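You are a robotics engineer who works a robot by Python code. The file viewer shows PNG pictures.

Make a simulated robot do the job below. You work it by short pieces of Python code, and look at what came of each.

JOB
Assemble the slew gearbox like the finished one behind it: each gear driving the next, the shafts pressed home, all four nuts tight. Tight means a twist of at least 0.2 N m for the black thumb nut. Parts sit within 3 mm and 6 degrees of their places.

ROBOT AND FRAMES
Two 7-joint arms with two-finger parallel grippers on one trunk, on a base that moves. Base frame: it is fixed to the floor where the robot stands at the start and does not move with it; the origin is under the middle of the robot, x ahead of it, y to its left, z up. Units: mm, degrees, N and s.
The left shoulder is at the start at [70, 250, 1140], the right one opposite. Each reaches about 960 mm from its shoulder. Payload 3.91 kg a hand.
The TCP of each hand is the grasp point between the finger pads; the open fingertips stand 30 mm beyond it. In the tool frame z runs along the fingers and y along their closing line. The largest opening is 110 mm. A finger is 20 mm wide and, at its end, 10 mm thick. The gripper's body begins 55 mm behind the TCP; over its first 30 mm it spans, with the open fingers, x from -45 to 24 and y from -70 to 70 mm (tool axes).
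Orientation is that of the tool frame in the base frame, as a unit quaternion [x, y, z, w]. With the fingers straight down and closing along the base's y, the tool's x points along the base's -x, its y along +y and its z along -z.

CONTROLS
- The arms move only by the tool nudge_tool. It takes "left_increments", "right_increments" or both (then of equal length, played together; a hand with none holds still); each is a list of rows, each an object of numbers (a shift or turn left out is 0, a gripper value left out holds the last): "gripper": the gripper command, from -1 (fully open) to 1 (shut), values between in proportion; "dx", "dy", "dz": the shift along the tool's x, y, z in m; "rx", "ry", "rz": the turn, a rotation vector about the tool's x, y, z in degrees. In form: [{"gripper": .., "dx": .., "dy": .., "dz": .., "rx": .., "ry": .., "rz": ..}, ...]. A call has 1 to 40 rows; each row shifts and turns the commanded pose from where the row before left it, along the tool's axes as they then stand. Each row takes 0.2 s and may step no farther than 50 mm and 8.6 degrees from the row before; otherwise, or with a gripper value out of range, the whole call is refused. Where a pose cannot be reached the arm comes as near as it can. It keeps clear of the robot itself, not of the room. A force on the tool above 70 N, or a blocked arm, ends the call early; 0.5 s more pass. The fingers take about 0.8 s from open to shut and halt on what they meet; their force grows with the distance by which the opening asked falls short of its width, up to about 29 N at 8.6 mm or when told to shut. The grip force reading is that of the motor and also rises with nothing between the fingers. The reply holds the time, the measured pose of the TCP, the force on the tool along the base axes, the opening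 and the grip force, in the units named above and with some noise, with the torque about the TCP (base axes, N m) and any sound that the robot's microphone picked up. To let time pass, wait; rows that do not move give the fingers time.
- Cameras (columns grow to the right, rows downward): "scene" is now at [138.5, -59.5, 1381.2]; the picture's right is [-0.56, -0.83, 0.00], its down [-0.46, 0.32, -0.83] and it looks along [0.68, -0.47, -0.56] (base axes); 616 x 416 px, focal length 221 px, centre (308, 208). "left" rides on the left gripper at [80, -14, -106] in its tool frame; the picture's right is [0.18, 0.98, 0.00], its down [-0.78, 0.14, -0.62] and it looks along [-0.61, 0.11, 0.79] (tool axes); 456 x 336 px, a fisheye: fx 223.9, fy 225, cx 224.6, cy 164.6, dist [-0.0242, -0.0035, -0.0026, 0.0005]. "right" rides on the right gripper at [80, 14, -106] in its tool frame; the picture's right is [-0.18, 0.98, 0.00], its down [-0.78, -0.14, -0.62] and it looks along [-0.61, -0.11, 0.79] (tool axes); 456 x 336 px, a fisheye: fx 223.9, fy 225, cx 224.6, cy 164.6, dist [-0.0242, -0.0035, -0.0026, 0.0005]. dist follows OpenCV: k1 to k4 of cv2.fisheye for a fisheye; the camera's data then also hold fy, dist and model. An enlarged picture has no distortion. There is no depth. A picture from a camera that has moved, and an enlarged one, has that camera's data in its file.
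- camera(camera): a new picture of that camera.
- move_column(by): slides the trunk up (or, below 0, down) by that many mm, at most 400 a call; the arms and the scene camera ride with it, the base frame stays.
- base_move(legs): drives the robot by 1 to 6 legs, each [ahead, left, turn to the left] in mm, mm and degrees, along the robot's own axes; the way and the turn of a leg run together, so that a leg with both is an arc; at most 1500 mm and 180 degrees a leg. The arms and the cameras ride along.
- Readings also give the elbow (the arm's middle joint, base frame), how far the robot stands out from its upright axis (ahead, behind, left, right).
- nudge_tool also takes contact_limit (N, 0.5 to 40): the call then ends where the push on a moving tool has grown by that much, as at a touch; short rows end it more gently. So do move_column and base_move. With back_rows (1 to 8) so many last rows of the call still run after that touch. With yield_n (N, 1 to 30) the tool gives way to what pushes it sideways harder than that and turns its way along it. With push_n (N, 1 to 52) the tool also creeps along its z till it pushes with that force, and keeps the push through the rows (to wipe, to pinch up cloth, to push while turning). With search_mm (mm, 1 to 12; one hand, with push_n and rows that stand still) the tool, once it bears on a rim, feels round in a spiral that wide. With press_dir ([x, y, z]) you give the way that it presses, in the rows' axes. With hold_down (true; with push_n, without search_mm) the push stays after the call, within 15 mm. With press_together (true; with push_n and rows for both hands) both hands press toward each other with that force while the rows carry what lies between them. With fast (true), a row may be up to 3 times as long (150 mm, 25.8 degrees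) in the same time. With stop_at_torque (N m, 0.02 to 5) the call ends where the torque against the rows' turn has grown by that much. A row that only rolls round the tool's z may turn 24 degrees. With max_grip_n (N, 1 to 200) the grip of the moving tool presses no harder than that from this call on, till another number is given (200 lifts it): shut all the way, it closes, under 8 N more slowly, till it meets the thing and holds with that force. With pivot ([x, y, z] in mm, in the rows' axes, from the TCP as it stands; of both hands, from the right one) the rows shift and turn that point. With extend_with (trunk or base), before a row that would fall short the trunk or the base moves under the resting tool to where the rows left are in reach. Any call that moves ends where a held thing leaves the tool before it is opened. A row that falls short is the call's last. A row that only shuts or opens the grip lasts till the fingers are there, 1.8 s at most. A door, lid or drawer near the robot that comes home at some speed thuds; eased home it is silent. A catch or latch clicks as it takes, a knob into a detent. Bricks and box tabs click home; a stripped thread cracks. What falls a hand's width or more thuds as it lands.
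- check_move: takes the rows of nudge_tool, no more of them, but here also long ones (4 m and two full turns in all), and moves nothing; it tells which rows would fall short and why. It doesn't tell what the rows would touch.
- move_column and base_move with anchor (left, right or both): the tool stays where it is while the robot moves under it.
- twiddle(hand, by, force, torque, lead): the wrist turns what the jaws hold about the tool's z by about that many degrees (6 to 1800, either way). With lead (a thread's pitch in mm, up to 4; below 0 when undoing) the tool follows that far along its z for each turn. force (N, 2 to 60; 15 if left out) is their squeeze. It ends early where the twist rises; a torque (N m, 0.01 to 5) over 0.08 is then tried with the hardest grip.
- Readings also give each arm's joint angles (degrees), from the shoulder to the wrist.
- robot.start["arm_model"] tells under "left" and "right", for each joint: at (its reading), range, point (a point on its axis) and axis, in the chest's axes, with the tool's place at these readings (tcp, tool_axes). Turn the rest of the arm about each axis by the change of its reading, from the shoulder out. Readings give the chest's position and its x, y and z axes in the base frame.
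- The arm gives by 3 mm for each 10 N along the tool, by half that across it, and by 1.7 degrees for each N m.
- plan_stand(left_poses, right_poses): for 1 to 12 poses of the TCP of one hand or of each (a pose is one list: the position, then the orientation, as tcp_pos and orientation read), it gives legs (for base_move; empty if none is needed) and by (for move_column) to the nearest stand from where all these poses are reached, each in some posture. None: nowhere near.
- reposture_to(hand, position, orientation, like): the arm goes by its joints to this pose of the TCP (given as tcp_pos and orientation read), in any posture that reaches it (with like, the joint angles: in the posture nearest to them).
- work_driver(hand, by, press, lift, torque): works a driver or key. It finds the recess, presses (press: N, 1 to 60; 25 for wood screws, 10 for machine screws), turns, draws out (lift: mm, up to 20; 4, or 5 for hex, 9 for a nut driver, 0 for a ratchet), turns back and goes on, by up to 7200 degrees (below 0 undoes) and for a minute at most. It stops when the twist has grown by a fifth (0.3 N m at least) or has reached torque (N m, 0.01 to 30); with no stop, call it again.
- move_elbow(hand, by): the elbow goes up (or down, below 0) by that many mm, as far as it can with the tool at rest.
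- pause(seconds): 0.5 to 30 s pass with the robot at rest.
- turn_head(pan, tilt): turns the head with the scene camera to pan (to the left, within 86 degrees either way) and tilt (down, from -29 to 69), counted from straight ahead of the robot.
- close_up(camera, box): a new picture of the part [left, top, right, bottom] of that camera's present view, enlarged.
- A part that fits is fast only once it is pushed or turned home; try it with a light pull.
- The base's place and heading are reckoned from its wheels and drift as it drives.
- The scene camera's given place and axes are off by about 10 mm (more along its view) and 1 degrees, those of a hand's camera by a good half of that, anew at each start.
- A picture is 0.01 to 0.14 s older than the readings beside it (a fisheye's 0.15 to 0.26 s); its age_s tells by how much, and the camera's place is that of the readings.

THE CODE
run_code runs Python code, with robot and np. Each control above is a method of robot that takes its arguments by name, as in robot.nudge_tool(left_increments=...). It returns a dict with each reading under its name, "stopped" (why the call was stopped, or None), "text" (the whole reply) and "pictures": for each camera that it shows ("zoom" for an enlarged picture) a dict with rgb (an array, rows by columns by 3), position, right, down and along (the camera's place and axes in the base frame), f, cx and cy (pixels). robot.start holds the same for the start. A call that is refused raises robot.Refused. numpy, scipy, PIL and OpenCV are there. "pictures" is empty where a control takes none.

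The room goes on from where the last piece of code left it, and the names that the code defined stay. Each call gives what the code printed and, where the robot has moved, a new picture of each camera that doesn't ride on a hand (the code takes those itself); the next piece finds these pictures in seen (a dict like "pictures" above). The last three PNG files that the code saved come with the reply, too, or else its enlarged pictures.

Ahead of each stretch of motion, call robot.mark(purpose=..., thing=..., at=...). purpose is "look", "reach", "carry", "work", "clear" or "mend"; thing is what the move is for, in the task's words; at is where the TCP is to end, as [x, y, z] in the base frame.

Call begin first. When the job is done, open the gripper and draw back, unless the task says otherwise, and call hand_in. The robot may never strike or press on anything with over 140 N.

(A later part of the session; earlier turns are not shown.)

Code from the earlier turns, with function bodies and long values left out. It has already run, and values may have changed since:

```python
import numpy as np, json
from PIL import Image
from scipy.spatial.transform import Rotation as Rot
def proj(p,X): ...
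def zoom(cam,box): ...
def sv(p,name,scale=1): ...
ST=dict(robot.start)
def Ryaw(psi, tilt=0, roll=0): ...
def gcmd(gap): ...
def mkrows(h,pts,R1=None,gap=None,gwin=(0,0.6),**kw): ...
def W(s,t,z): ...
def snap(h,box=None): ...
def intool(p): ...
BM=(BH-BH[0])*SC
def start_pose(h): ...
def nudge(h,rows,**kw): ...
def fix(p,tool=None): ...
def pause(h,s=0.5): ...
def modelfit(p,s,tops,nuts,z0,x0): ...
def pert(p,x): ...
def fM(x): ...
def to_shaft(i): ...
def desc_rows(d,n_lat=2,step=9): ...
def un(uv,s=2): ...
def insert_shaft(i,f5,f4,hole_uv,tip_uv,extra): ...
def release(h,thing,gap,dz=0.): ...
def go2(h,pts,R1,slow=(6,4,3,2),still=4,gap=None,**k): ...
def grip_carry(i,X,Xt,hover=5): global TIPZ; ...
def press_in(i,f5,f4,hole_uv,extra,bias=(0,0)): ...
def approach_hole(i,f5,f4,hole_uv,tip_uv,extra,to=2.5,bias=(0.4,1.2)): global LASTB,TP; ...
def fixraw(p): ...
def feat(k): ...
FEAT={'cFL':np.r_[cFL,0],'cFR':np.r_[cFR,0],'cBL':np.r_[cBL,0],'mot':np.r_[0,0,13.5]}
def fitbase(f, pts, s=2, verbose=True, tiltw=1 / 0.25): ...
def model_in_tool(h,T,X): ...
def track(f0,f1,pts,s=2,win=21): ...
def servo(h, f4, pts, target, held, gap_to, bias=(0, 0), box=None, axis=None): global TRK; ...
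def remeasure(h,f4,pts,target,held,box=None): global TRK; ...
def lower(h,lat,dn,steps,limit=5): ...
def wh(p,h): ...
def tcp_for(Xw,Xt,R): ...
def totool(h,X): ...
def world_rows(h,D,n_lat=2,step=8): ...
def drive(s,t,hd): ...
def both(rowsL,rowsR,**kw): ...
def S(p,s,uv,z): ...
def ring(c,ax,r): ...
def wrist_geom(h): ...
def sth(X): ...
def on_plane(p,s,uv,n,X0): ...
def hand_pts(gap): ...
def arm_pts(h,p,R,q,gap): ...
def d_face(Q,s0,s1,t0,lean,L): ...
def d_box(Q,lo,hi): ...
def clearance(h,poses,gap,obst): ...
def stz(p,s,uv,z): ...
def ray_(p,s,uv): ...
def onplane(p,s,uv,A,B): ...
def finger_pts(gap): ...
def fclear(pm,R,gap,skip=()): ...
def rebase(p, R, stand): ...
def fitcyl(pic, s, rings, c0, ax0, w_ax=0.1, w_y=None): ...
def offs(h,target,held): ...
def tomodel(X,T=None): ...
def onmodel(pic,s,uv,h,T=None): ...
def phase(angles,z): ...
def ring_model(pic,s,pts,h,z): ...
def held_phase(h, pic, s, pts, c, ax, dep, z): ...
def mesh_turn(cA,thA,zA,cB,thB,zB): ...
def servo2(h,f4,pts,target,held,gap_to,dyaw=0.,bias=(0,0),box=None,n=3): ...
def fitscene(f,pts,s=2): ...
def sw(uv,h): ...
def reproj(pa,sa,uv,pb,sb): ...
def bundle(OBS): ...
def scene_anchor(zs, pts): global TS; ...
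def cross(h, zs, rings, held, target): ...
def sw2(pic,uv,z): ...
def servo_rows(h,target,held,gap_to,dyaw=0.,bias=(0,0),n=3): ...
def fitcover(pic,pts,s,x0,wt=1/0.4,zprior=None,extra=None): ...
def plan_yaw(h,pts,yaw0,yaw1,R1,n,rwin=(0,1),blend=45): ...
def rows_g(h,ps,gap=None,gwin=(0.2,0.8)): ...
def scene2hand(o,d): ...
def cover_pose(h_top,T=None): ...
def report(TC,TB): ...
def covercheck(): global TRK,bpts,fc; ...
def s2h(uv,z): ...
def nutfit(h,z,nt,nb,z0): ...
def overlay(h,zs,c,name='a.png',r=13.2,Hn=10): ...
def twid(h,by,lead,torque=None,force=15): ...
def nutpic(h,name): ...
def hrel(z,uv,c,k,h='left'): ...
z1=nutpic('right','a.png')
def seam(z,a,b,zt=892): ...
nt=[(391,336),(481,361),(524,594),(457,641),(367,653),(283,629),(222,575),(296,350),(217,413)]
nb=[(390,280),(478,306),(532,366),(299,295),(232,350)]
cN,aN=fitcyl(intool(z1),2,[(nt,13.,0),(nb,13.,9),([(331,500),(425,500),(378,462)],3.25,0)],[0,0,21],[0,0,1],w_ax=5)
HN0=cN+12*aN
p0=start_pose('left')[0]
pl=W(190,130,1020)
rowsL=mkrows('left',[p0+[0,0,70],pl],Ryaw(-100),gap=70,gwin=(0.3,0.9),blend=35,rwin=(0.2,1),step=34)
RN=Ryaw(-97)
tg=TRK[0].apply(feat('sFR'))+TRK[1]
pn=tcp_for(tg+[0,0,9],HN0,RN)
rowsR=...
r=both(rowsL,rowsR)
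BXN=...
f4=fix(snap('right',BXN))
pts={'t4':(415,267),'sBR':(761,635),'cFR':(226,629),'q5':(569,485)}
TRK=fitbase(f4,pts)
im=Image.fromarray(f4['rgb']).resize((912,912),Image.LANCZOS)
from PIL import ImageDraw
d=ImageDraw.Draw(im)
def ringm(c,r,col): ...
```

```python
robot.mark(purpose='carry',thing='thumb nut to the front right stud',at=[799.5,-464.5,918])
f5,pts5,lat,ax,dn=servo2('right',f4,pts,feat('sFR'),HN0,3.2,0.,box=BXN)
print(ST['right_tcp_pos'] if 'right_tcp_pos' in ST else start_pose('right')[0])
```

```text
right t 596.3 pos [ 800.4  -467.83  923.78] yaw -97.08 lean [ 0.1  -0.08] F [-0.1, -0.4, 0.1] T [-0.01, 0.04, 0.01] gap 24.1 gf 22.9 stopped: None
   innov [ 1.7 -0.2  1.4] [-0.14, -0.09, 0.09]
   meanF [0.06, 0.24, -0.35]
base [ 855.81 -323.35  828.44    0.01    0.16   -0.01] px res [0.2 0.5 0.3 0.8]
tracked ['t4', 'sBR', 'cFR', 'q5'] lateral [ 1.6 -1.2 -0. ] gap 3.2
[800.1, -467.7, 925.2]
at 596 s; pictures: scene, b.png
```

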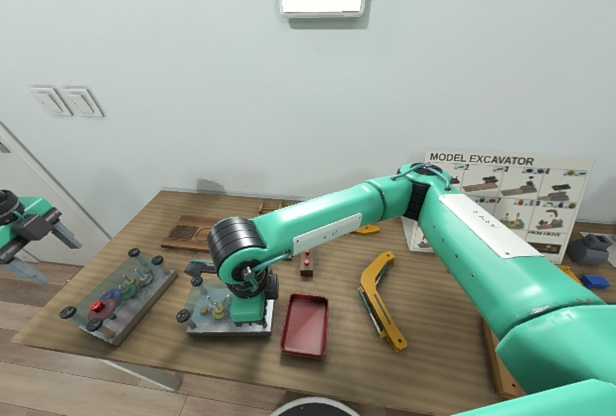

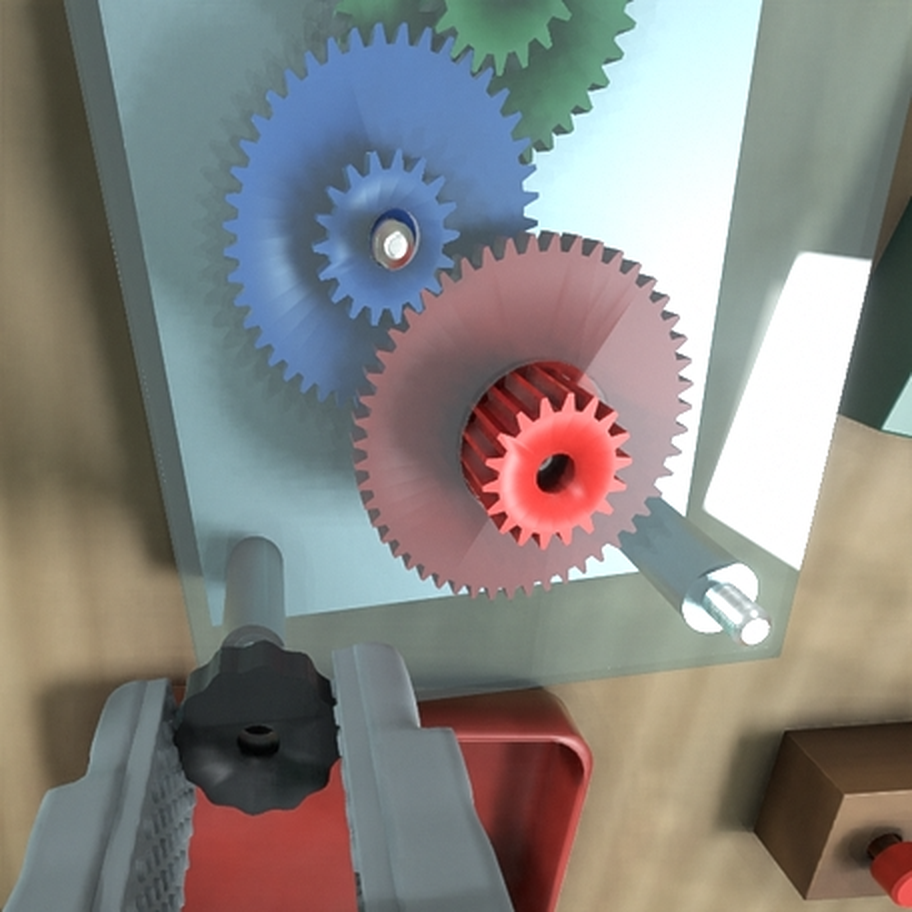

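```python
HN1=np.array([1.5,0,31.0])
lat,ax,dn=offs('right',feat('sFR'),HN1)
v=lat+dn*0.8
nudge('right',[dict(dx=float(v[0]/1000),dy=float(v[1]/1000),dz=float(v[2]/1000))]+[{}]*3)
f6,pts6,lat,ax,dn=remeasure('right',f4,pts,feat('sFR'),HN1,BXN)
```

```text
lateral [1.9, -1.19, -0.01] gap 2.8 dn [0.004, -0.002, 1.0]
right t 597.2 pos [ 799.77 -466.05  923.35] yaw -97.10 lean [ 0.11 -0.11] F [-0.6, 0.4, -0.3] T [0.02, 0.01, 0.02] gap 24.1 gf 22.8 stopped: None
   innov [ 0.6 -0.5  0.7] [-0.04, -0.07, 0.06]
   meanF [-0.04, -0.21, -0.17]
base [ 855.37 -323.33  828.86   -0.02    0.12   -0.08] px res [0.4 0.3 0.5 0.2]
tracked ['t4', 'sBR', 'cFR', 'q5'] lateral [ 0.2 -0.9 -0. ] gap 1.9
at 597 s; pictures: scene, b.png
```

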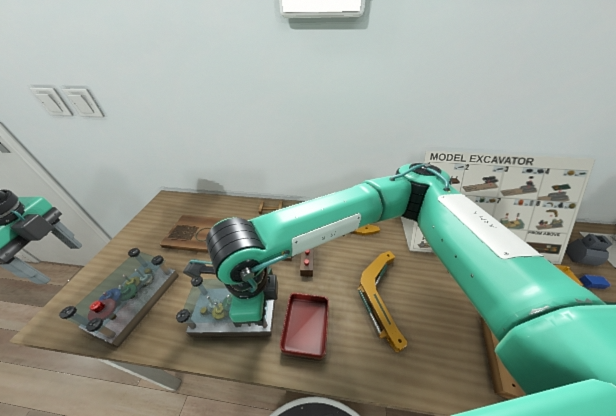

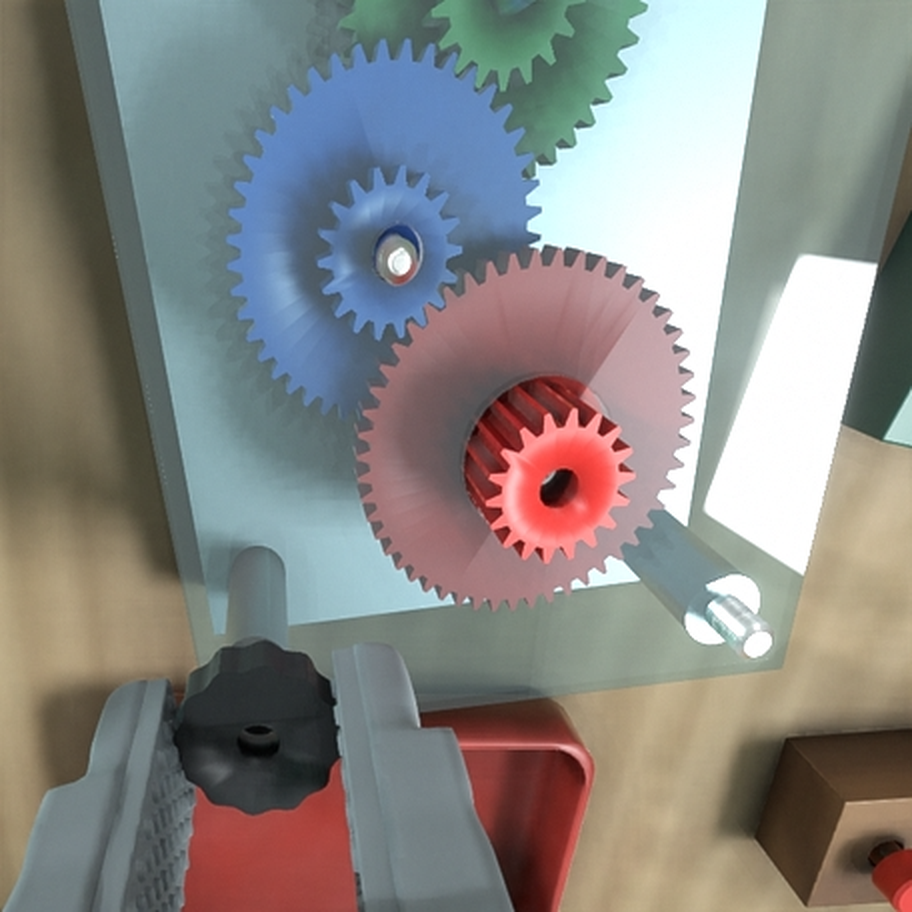

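```python
r=lower('right',lat*0.9,dn,[0.5,1,1,1,1,1,1,1,1,1],limit=4)
f7,pts7,lat,ax,dn=remeasure('right',f4,pts,feat('sFR'),HN1,BXN)
```

```text
right t 598.6 pos [ 798.89 -465.86  922.02] yaw -97.15 lean [ 0.17 -0.17] F [0.9, -1.7, -0.3] T [-0.06, -0.05, -0.05] gap 24.1 gf 22.9 stopped: stopped in row 4 (right hand): the force on the tool changed by as much as was asked; the commanded pose now lies on the row's line, as far along as the tool got
   >> ["stopped in row 4 (right hand): the force on the tool changed by as much as was asked; the commanded pose now lies on the row's line, as far along as the tool got"]
went down 1.3 of 9.5
base [ 856.2  -323.35  829.52   -0.08    0.23   -0.35] px res [0.8 0.9 1.5 0.5]
tracked ['t4', 'sBR', 'cFR', 'q5'] lateral [ 0.2  0.3 -0. ] gap 0.5
at 599 s; pictures: scene, b.png
```

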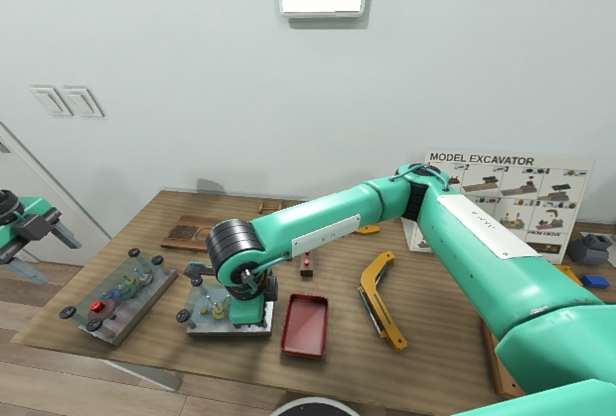

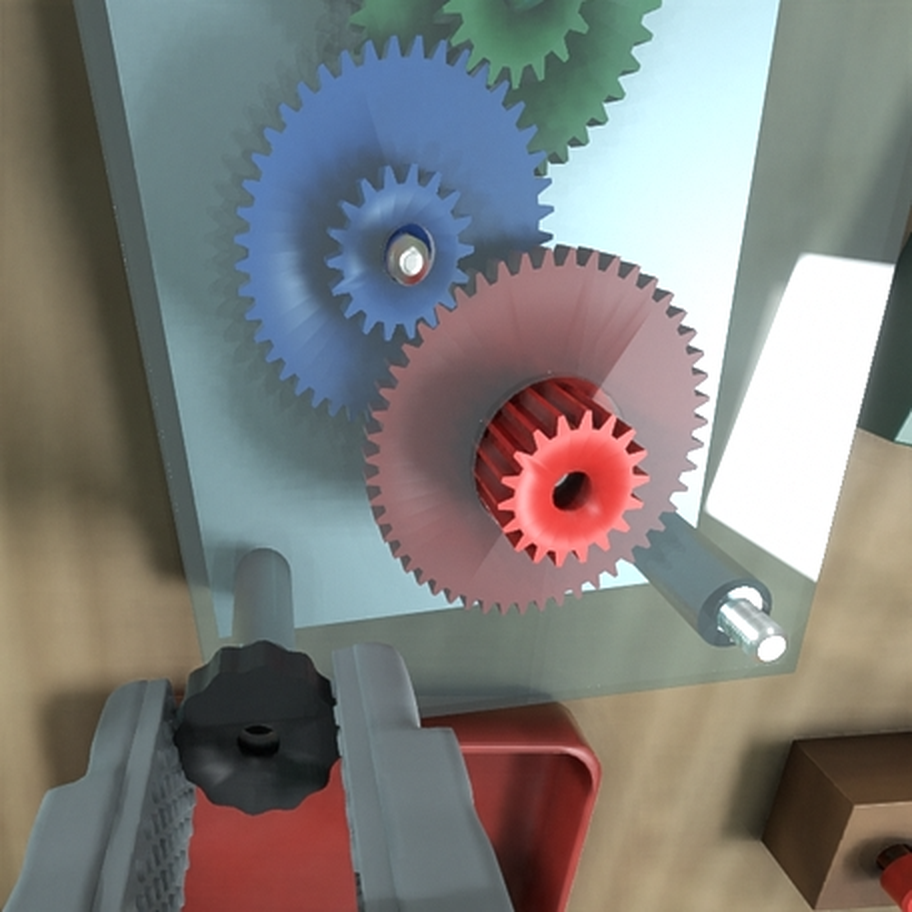

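```python
R=start_pose('right')[1]
l=R.inv().apply([0.25,-0.45,0]); print(l)
r=lower('right',l,dn,[0.3,0.7,1,1,1,1,1,1,1],limit=5)
f7,pts7,lat,ax,dn=remeasure('right',f4,pts,feat('sFR'),HN1,BXN)
```

```text
[-0.4  0.3  0. ]
right t 600.4 pos [ 799.66 -466.53  916.59] yaw -97.10 lean [ 0.11 -0.16] F [1.4, -1.9, -0.6] T [-0.05, 0.01, -0.01] gap 24.1 gf 22.9 stopped: stopped in row 7 (right hand): the force on the tool changed by as much as was asked; the commanded pose now lies on the row's line, as far along as the tool got
   >> ["stopped in row 7 (right hand): the force on the tool changed by as much as was asked; the commanded pose now lies on the row's line, as far along as the tool got"]
went down 5.4 of 8.0
base [ 856.37 -323.96  828.39   -0.12   -0.14   -0.06] px res [0.4 0.7 1.3]
tracked ['t4', 'sBR', 'q5'] lateral [ 0.6 -0.1 -0. ] gap -5.0
at 600 s; pictures: scene, b.png
```

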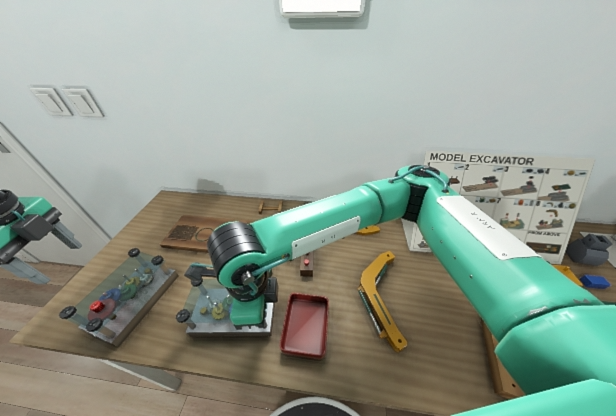

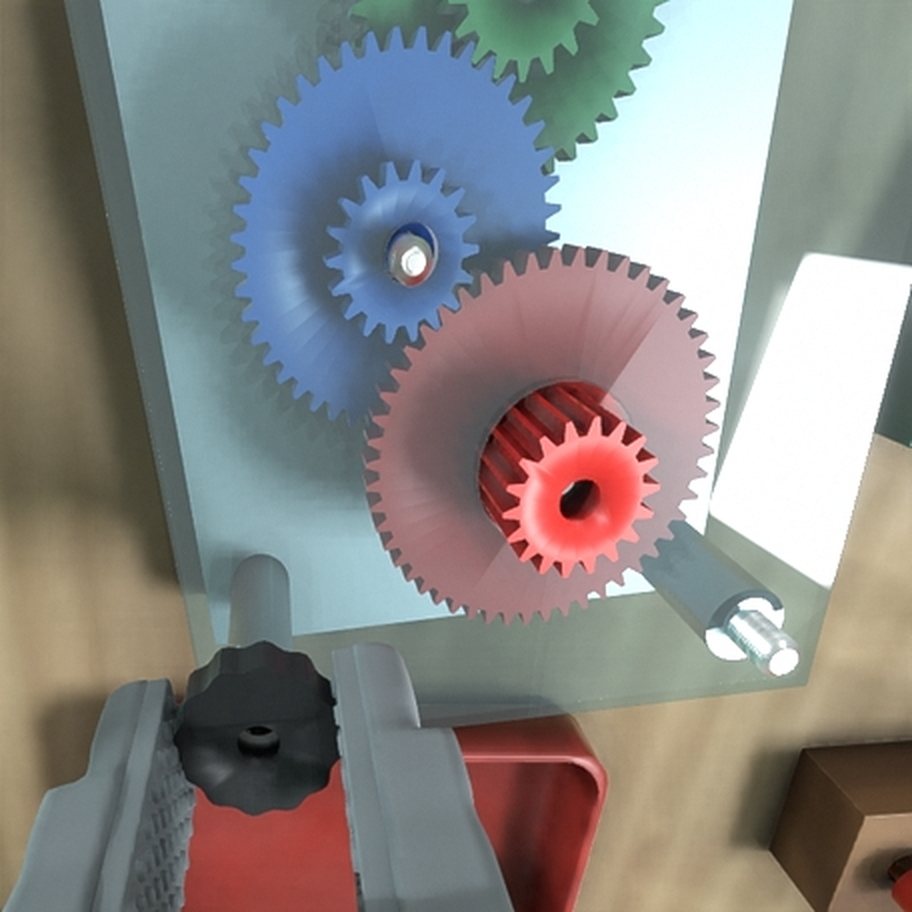

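```python
robot.mark(purpose='work',thing='thumb nut on the front right stud',at=[799.9,-465.2,914.5])
g=gcmd(32)
nudge('right',[dict(gripper=g),{},dict(dx=0.0014,dy=0.0002,dz=-0.002),{},{}],max_grip_n=200)
z=nutpic('right','a.png')
```

```text
right t 601.8 pos [ 799.67 -464.23  918.51] yaw -97.11 lean [ 0.08 -0.16] F [-0.6, -0.2, -0.4] T [0.02, 0.02, -0.01] gap 32.3 gf 0.0 stopped: None
   innov [-0.7  1.9 -0.1] [0.11, -0.0, 0.03]
   meanF [-0.03, 0.08, -0.13]
at 602 s; pictures: scene, a.png
```

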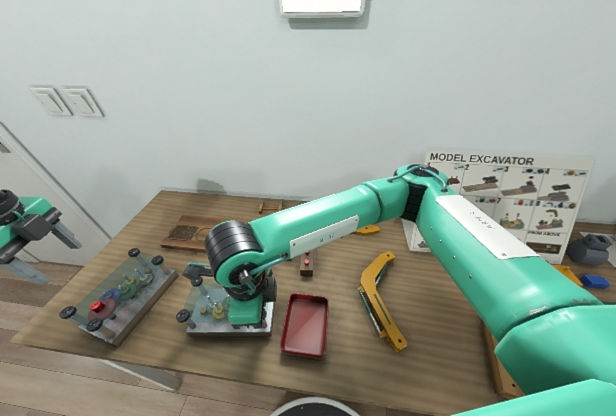

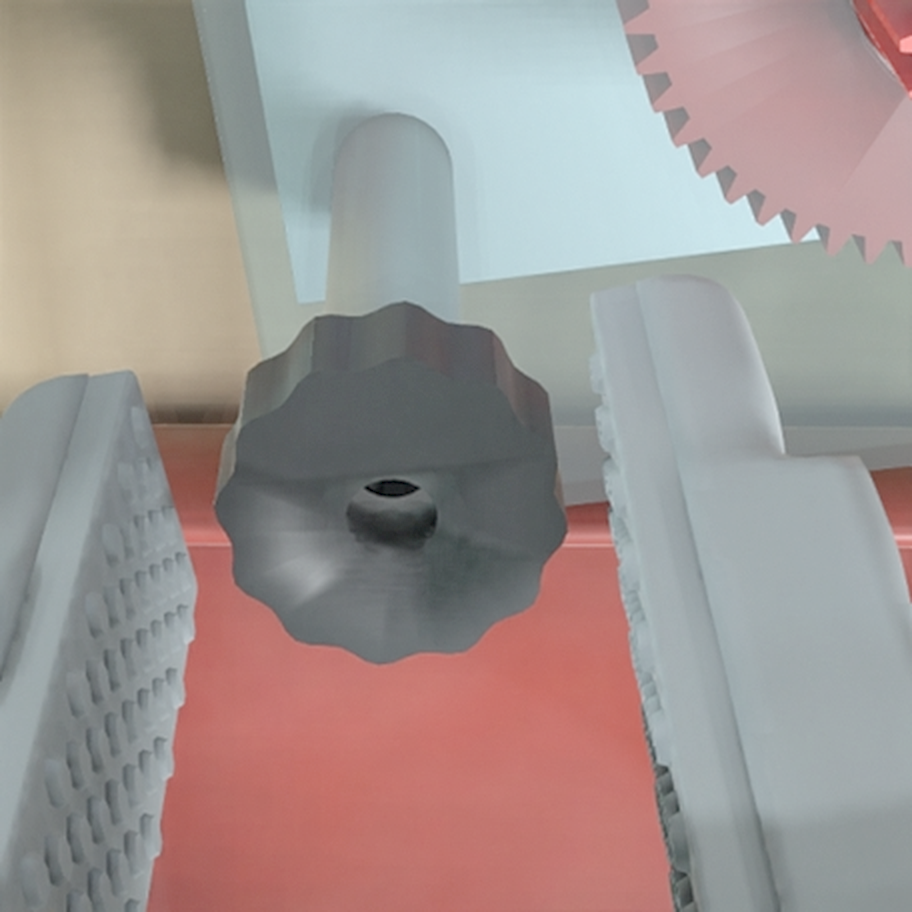

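```python
lob=[(404,360),(485,378),(546,436),(567,514),(543,595),(473,651),(381,664),(295,640),(235,578),(215,505),(240,430),(313,374)]
c,a=fitcyl(intool(z),2,[(lob,13,0),([(404,302),(487,326),(317,316),(246,372),(550,393)],13,9)],[0,0,21],[0,0,1],w_ax=5)
print(ST['right_joint angles'])
```

```text
top [-1.21, 0.48, 21.22] axis [0.004, 0.003, 1.0] dtilt [-0.2  0.3] rms mm 0.121
[80.6, 10.0, -87.9, 120.8, -97.9, 95.4, 27.4]
at 602 s; pictures: none, as the robot has not moved
```

```python
nudge('right',[dict(dx=-0.0012,dy=0.0004),{},{}])
z=nutpic('right','a.png')
```

```text
right t 602.5 pos [ 799.39 -465.41  919.18] yaw -97.12 lean [ 0.07 -0.19] F [0.7, 0.3, -0.3] T [-0.03, 0.04, 0.02] gap 32.3 gf 0.0 stopped: None
   innov [-1.1  0.1  1.3] [-0.0, -0.08, 0.04]
   meanF [0.07, -0.31, -0.01]
at 603 s; pictures: scene, a.png
```

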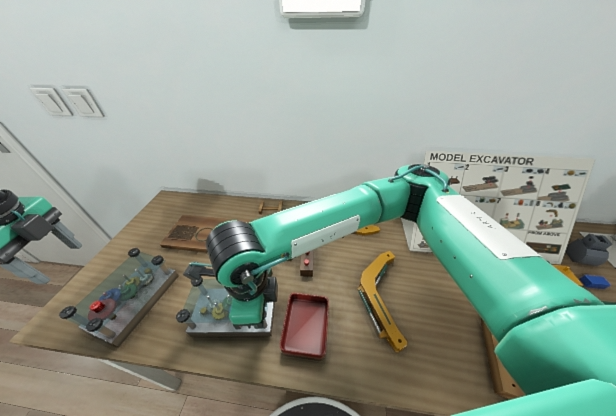

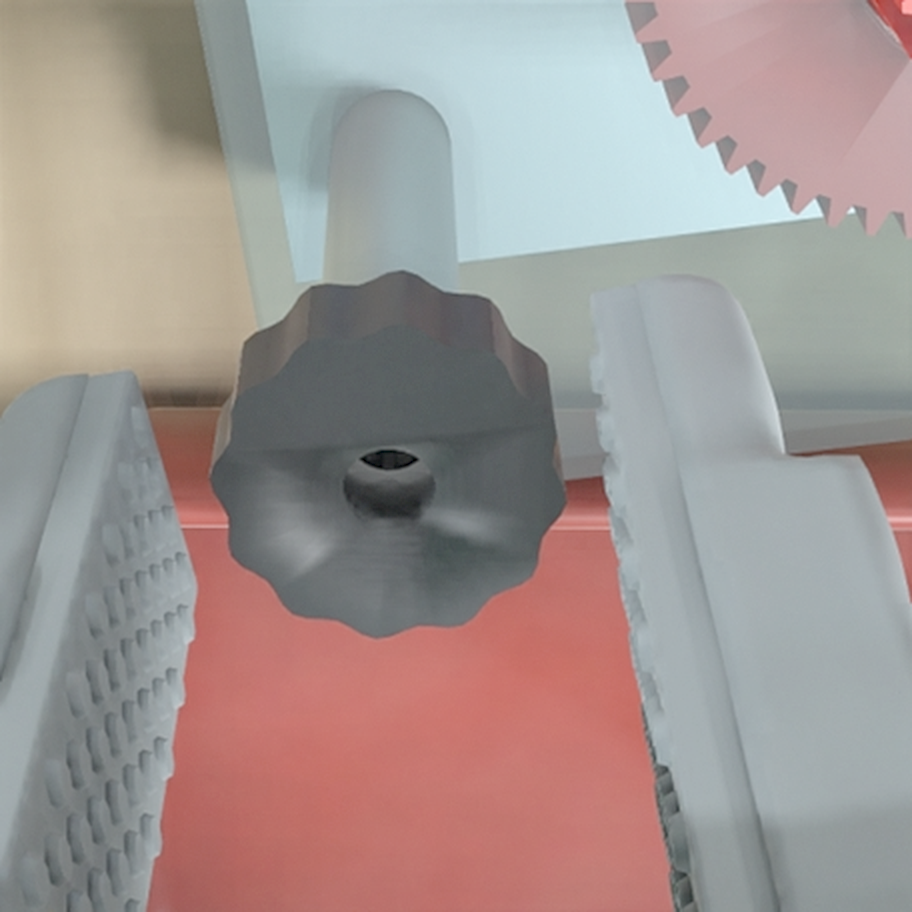

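```python
lob=[(402,326),(484,346),(545,405),(566,486),(542,568),(471,625),(378,638),(292,613),(231,551),(211,475),(236,398),(310,341)]
c,a=fitcyl(intool(z),2,[(lob,13,0),([(402,270),(487,296),(314,285),(243,342),(549,364)],13,9)],[0,0,21],[0,0,1],w_ax=5)
```

```text
top [1.14, 0.73, 21.38] axis [0.003, 0.004, 1.0] dtilt [-0.2  0.2] rms mm 0.108
at 603 s; pictures: none, as the robot has not moved
```

```python
r=twid('right',1800,1.0,torque=0.32,force=15)
z=nutpic('right','a.png')
```

```text
right t 667.7 pos [ 800.1  -465.26  918.89] yaw 132.28 lean [-0.55 -0.38] F [-1.1, 0.1, -0.2] T [-0.02, 0.01, 0.0] gap 38.8 gf 0.1 stopped: None
   >> ['fingers rolled: 1210.0', 'strokes: 8'] [74.0, 9.7, -82.6, 120.4, -101.0, 102.0, 156.3]
at 668 s; pictures: scene, a.png
```

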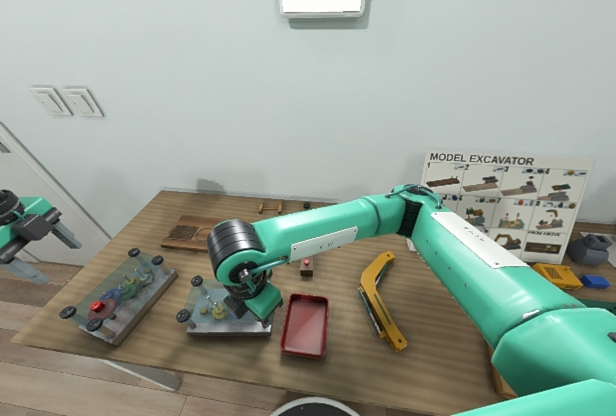

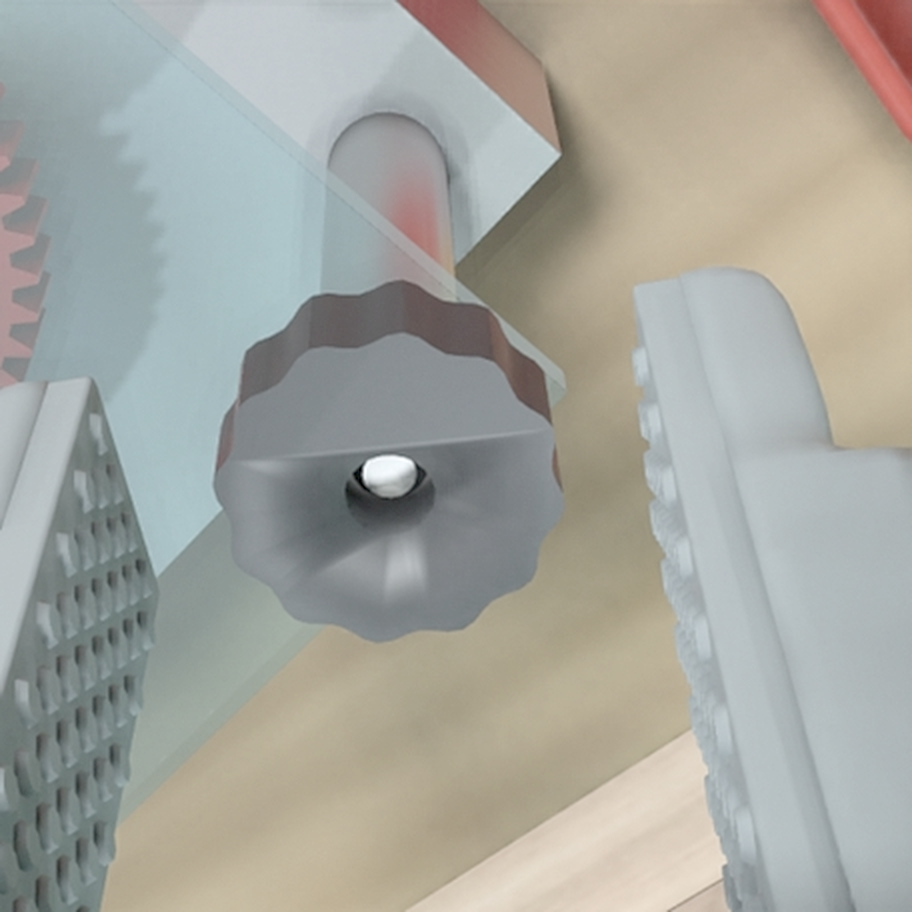

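```python
lob=[(405,333),(485,357),(548,421),(564,496),(541,572),(470,627),(381,642),(298,617),(237,556),(215,482),(240,403),(313,347)]
c,a=fitcyl(intool(z),2,[(lob,13,0),([(404,280),(488,306),(316,295),(246,351),(546,371)],13,9)],[0,0,21],[0,0,1],w_ax=5)
print(r['text'])
```

```text
top [-0.45, 0.47, 23.43] axis [-0.002, 0.006, 1.0] dtilt [-0.4 -0.1] rms mm 0.106
t: 667.7
left_tcp_pos: [932.5, -82.4, 1020.4]
left_orientation: [0.765, 0.644, 0.001, 0.0]
left_force: [0.2, 0.2, 0.6]
left_mean force: [-0.04, 0.03, -0.16]
left_torque: [0.02, -0.02, 0.0]
left_finger_gap: 70.3
left_gripper_force: 0.0
left_joint angles: [75.7, 75.3, -62.8, 112.7, 91.6, -103.5, -63.2]
left_elbow: [627.8, 112.7, 1124.5]
right_tcp_pos: [800.0, -465.1, 918.8]
right_orientation: [0.915, -0.404, -0.003, 0.005]
right_force: [-1.1, 0.1, -0.2]
right_mean force: [0.12, -0.29, -0.44]
right_torque: [-0.02, 0.01, 0.0]
right_finger_gap: 38.8
right_gripper_force: 0.1
right_joint angles: [74.0, 9.7, -82.6, 120.4, -101.0, 102.0, 156.3]
right_elbow: [896.7, -816.4, 1035.1]
trunk travel left (down, up): [-580.0, 360.0]
robot x, y, heading: [440.7, -515.8, 0.1]
stands out: [551.0, 290.0, 712.0, 369.0]
chest position: [445.5, -516.3, 1145.2]
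chest axes: [[1.0, 0.0008, -0.0033], [-0.0009, 1.0, -0.0018], [0.0033, 0.0018, 1.0]]
head pan, tilt: [-10.1, 41.9]
fingers rolled: 1210.0
strokes: 8
at 668 s; pictures: none, as the robot has not moved
```

```python
nudge('right',[dict(dz=0.002),{}])
r=twid('right',900,1.0,torque=0.32,force=30)
z=nutpic('right','a.png')
```

```text
right t 668.4 pos [ 799.81 -464.97  916.3 ] yaw 132.28 lean [-0.56 -0.39] F [-0.6, 0.0, 0.6] T [0.01, 0.01, 0.0] gap 38.8 gf 0.1 stopped: None
   innov [-0.5  0.6 -1.2] [-0.05, 0.02, -0.02]
right t 699.8 pos [ 799.52 -464.26  916.4 ] yaw -113.61 lean [-0.58 -0.66] F [-0.3, -0.2, 1.0] T [-0.02, 0.02, 0.02] gap 38.0 gf 0.0 stopped: it turns too hard, or the strokes slip, at about 0.27 N m
   >> ['fingers rolled: 234.0', 'strokes: 4', 'stopped: it turns too hard, or the strokes slip, at about 0.27 N m'] [80.5, 10.1, -88.3, 120.2, -97.5, 95.1, 43.4]
at 700 s; pictures: scene, a.png
```

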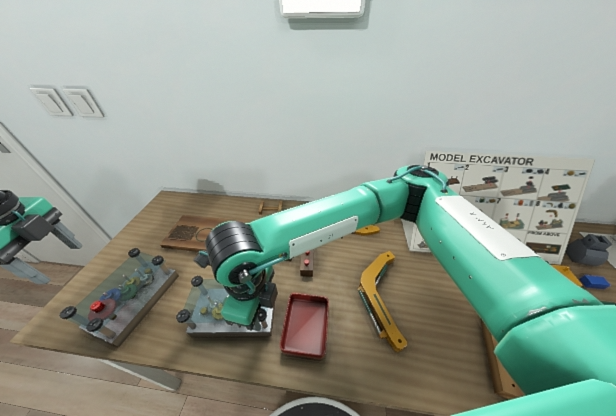

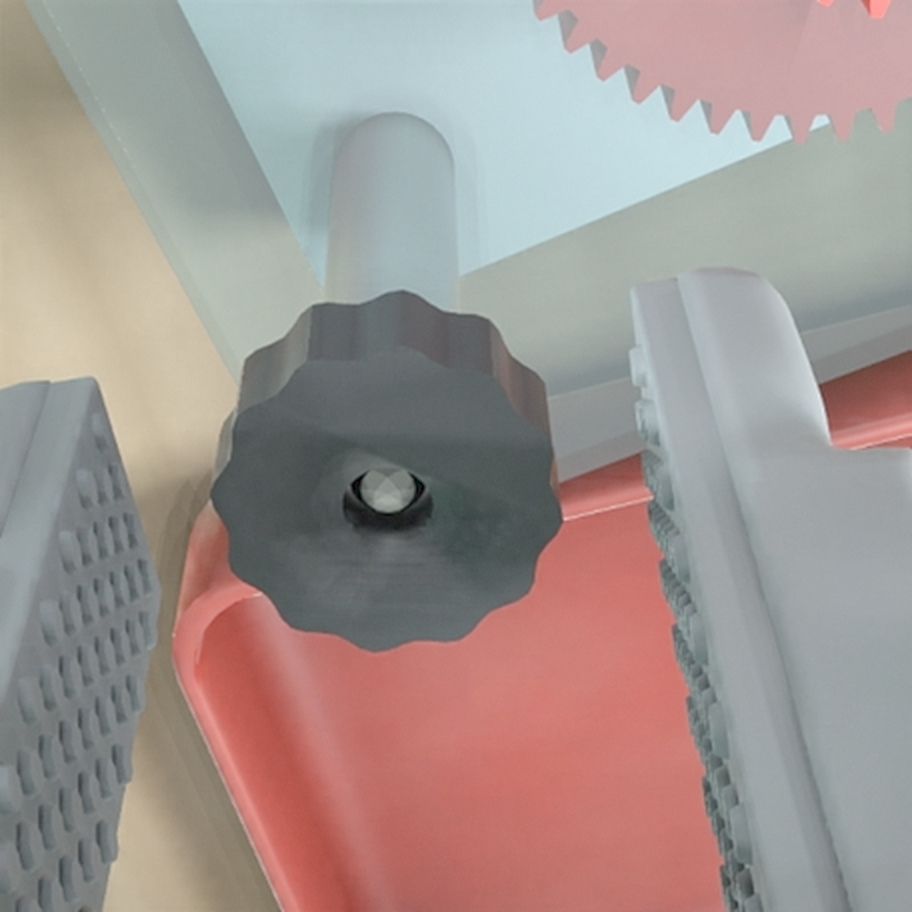

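```python
nudge('right',[dict(gripper=1),{},{}])
r=nudge('right',[dict(rz=3)]*30,stop_at_torque=0.33)
print(ST['right_torque'], ST['right_joint angles'])
z=nutpic('right','a.png')
```

```text
right t 700.8 pos [ 799.52 -464.34  916.49] yaw -113.60 lean [-0.63 -0.69] F [1.1, -0.9, 0.0] T [-0.02, -0.01, -0.01] gap 24.4 gf 29.3 stopped: None
   innov [-0.  -0.2  0.2] [0.08, -0.14, -0.03]
   meanF [0.51, -0.61, -0.04]
right t 704.7 pos [ 799.99 -464.59  916.13] yaw -148.33 lean [-0.69 -0.48] F [0.2, -1.4, 0.9] T [-0.09, -0.02, -0.14] gap 24.4 gf 29.0 stopped: stopped in row 14 (right hand): the torque grew by the amount asked; the commanded pose is now the measured one
   >> ['stopped in row 14 (right hand): the torque grew by the amount asked; the commanded pose is now the measured one']
[-0.09, -0.02, -0.14] [78.8, 10.1, -86.8, 120.3, -98.4, 96.7, 77.7]
at 705 s; pictures: scene, a.png
```

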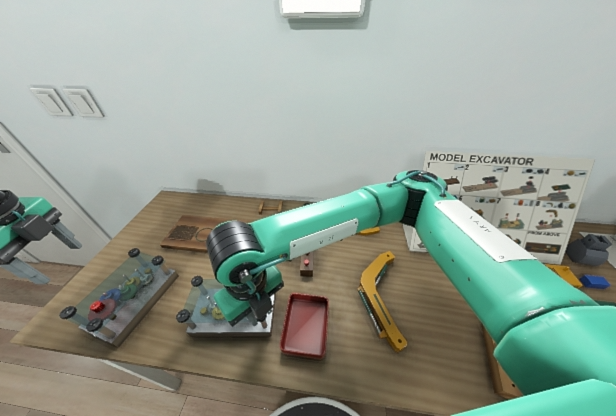

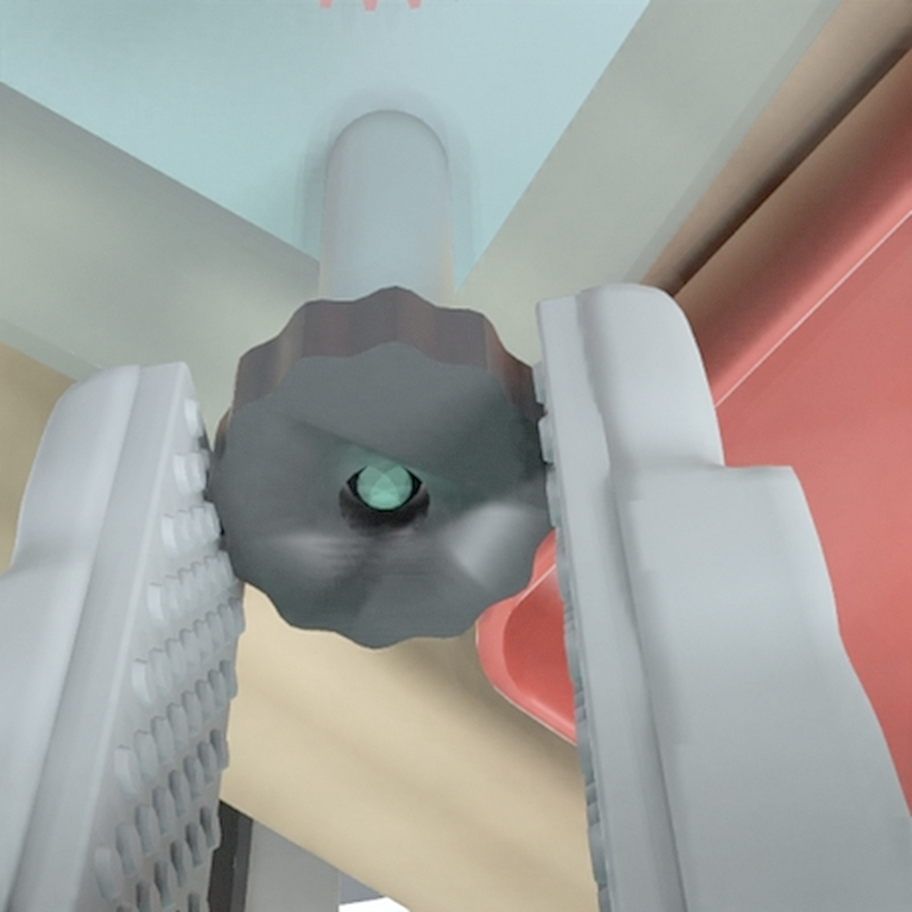

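```python
T0=np.array(robot.camera(camera='right').get('right_torque',[0,0,0])); print(T0)
r=nudge('right',[dict(rz=1.0)]*2+[{}]*3)
print([l for l in r['text'].split('\n') if 'right' in l and ('torque' in l or 'force' in l)])
```

```text
[0 0 0]
right t 705.7 pos [ 800.05 -464.63  916.42] yaw -149.55 lean [-0.83 -0.48] F [0.1, -2.2, 0.9] T [-0.21, -0.05, 0.11] gap 24.4 gf 28.8 stopped: None
   innov [ 0.1 -0.1  0.6] [0.09, -0.14, -0.87]
   meanF [0.82, -3.54, -0.32]
['right_force: [0.1, -2.2, 0.9]', 'right_mean force: [0.82, -3.54, -0.32]', 'right_torque: [-0.21, -0.05, 0.11]', 'right_gripper_force: 28.8']
at 706 s; pictures: scene
```

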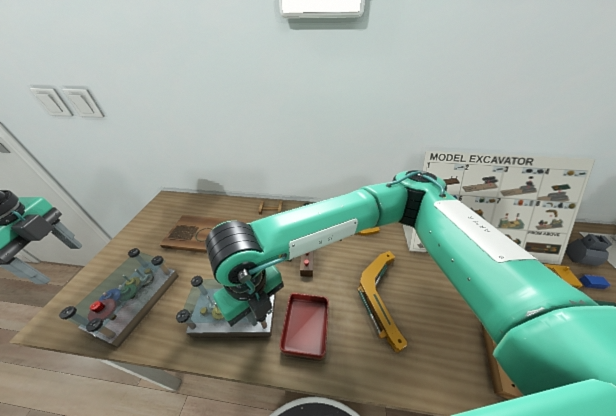

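```python
r=nudge('right',[dict(rz=1.0)]*2+[{}]*3)
print([l for l in r['text'].split('\n') if 'right' in l and ('torque' in l or 'force' in l)])
```

```text
right t 706.8 pos [ 800.29 -464.44  916.58] yaw -151.46 lean [-0.84 -0.52] F [1.0, -1.1, 0.9] T [-0.15, -0.14, 0.11] gap 24.5 gf 29.5 stopped: None
   innov [0.5 0.4 0.3] [-0.1, -0.09, -0.27]
   meanF [1.37, -1.62, -0.51]
['right_force: [1.0, -1.1, 0.9]', 'right_mean force: [1.37, -1.62, -0.51]', 'right_torque: [-0.15, -0.14, 0.11]', 'right_gripper_force: 29.5']
at 707 s; pictures: scene
```

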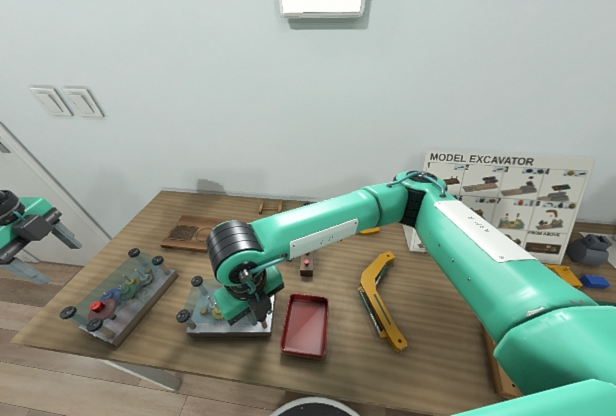

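```python
r=nudge('right',[dict(rz=1.5)]*36,stop_at_torque=0.25)
print([l for l in r['text'].split('\n') if 'right' in l and ('torque' in l or 'force' in l or 'joint' in l)])
z=nutpic('right','a.png')
```

```text
right t 717.5 pos [ 799.97 -464.24  916.38] yaw 154.69 lean [-0.79 -0.53] F [-0.8, -4.8, 0.8] T [-0.05, 0.01, 0.29] gap 24.5 gf 28.9 stopped: None
   innov [-0.6  0.4 -0.4] [0.06, 0.15, -0.42]
['right_force: [-0.8, -4.8, 0.8]', 'right_torque: [-0.05, 0.01, 0.29]', 'right_gripper_force: 28.9', 'right_joint angles: [78.8, 10.1, -87.0, 120.2, -98.4, 96.7, 134.5]', "right joints allow a turn about the tool's z of: [40.0, -300.0]"]
at 717 s; pictures: scene, a.png
```

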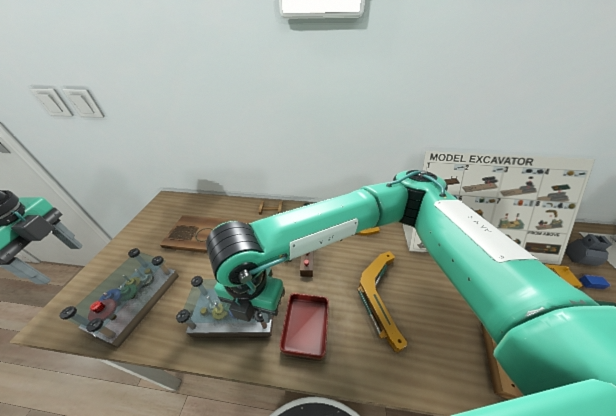

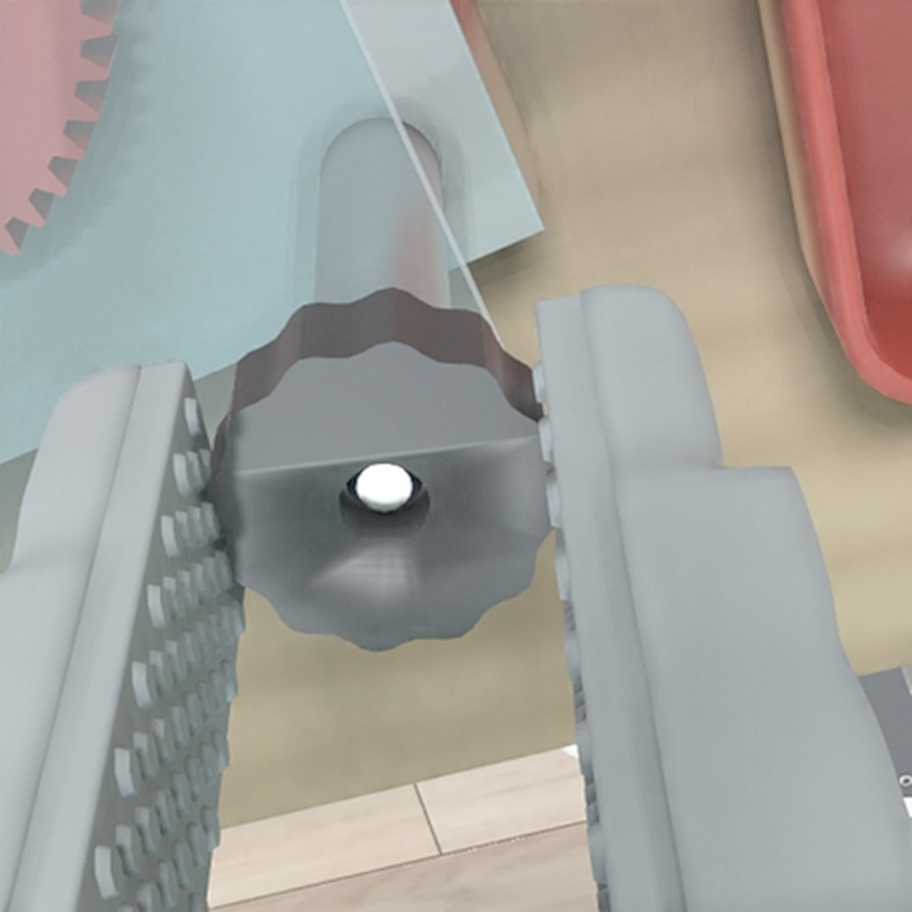

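```python
r=nudge('right',[dict(rz=1.5)]*10+[{}]*2,stop_at_torque=0.2)
print([l for l in r['text'].split('\n') if 'right' in l and ('torque' in l or 'force' in l or 'joint' in l)])
z=nutpic('right','a.png')
```

```text
right t 720.3 pos [ 799.62 -464.67  916.3 ] yaw 139.58 lean [-0.75 -0.47] F [-1.6, 3.5, -0.3] T [0.11, 0.05, 0.19] gap 25.2 gf 29.0 stopped: None
   innov [-0.7 -0.9 -0.1] [0.18, -0.02, 0.3]
   meanF [-1.72, 2.81, -0.07]
['right_force: [-1.6, 3.5, -0.3]', 'right_mean force: [-1.72, 2.81, -0.07]', 'right_torque: [0.11, 0.05, 0.19]', 'right_gripper_force: 29.0', 'right_joint angles: [77.9, 10.2, -86.3, 120.5, -99.0, 97.3, 150.0]', "right joints allow a turn about the tool's z of: [20.0, -320.0]"]
at 720 s; pictures: scene, a.png
```

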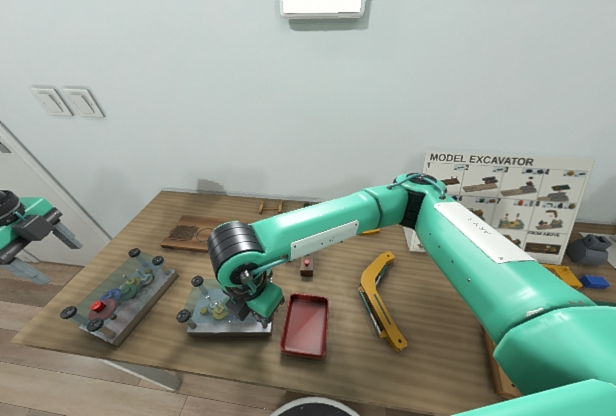

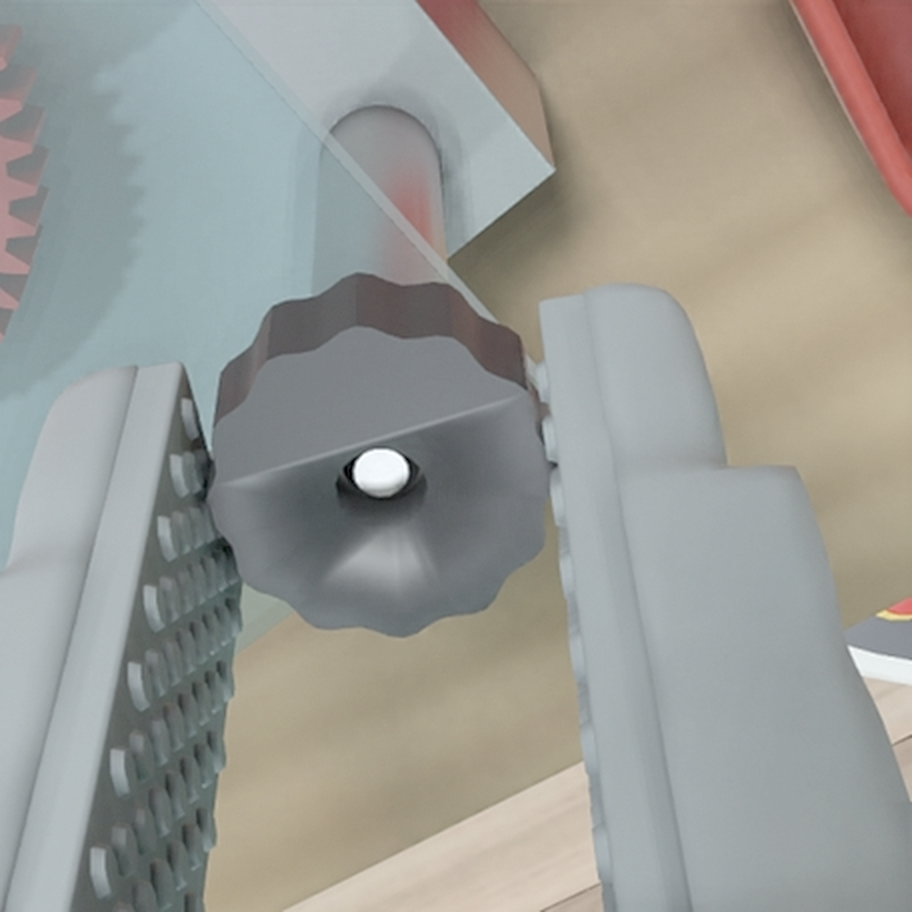

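```python
B1=np.array([1212.5,-634.1,811.]); print(sth(B1))
sc=robot.camera(camera='scene')['pictures']['scene']
u=proj(sc,B1[None])[0]; print(u)
zs=zoom('scene',[int(u[0]-60),int(u[1]-40),int(u[0]+60),int(u[1]+40)]); sv(zs,'a.png',1.5)
```

```text
[[644.5 549.2  11. ]]
[305.6 206.5]
at 720 s; pictures: a.png
```

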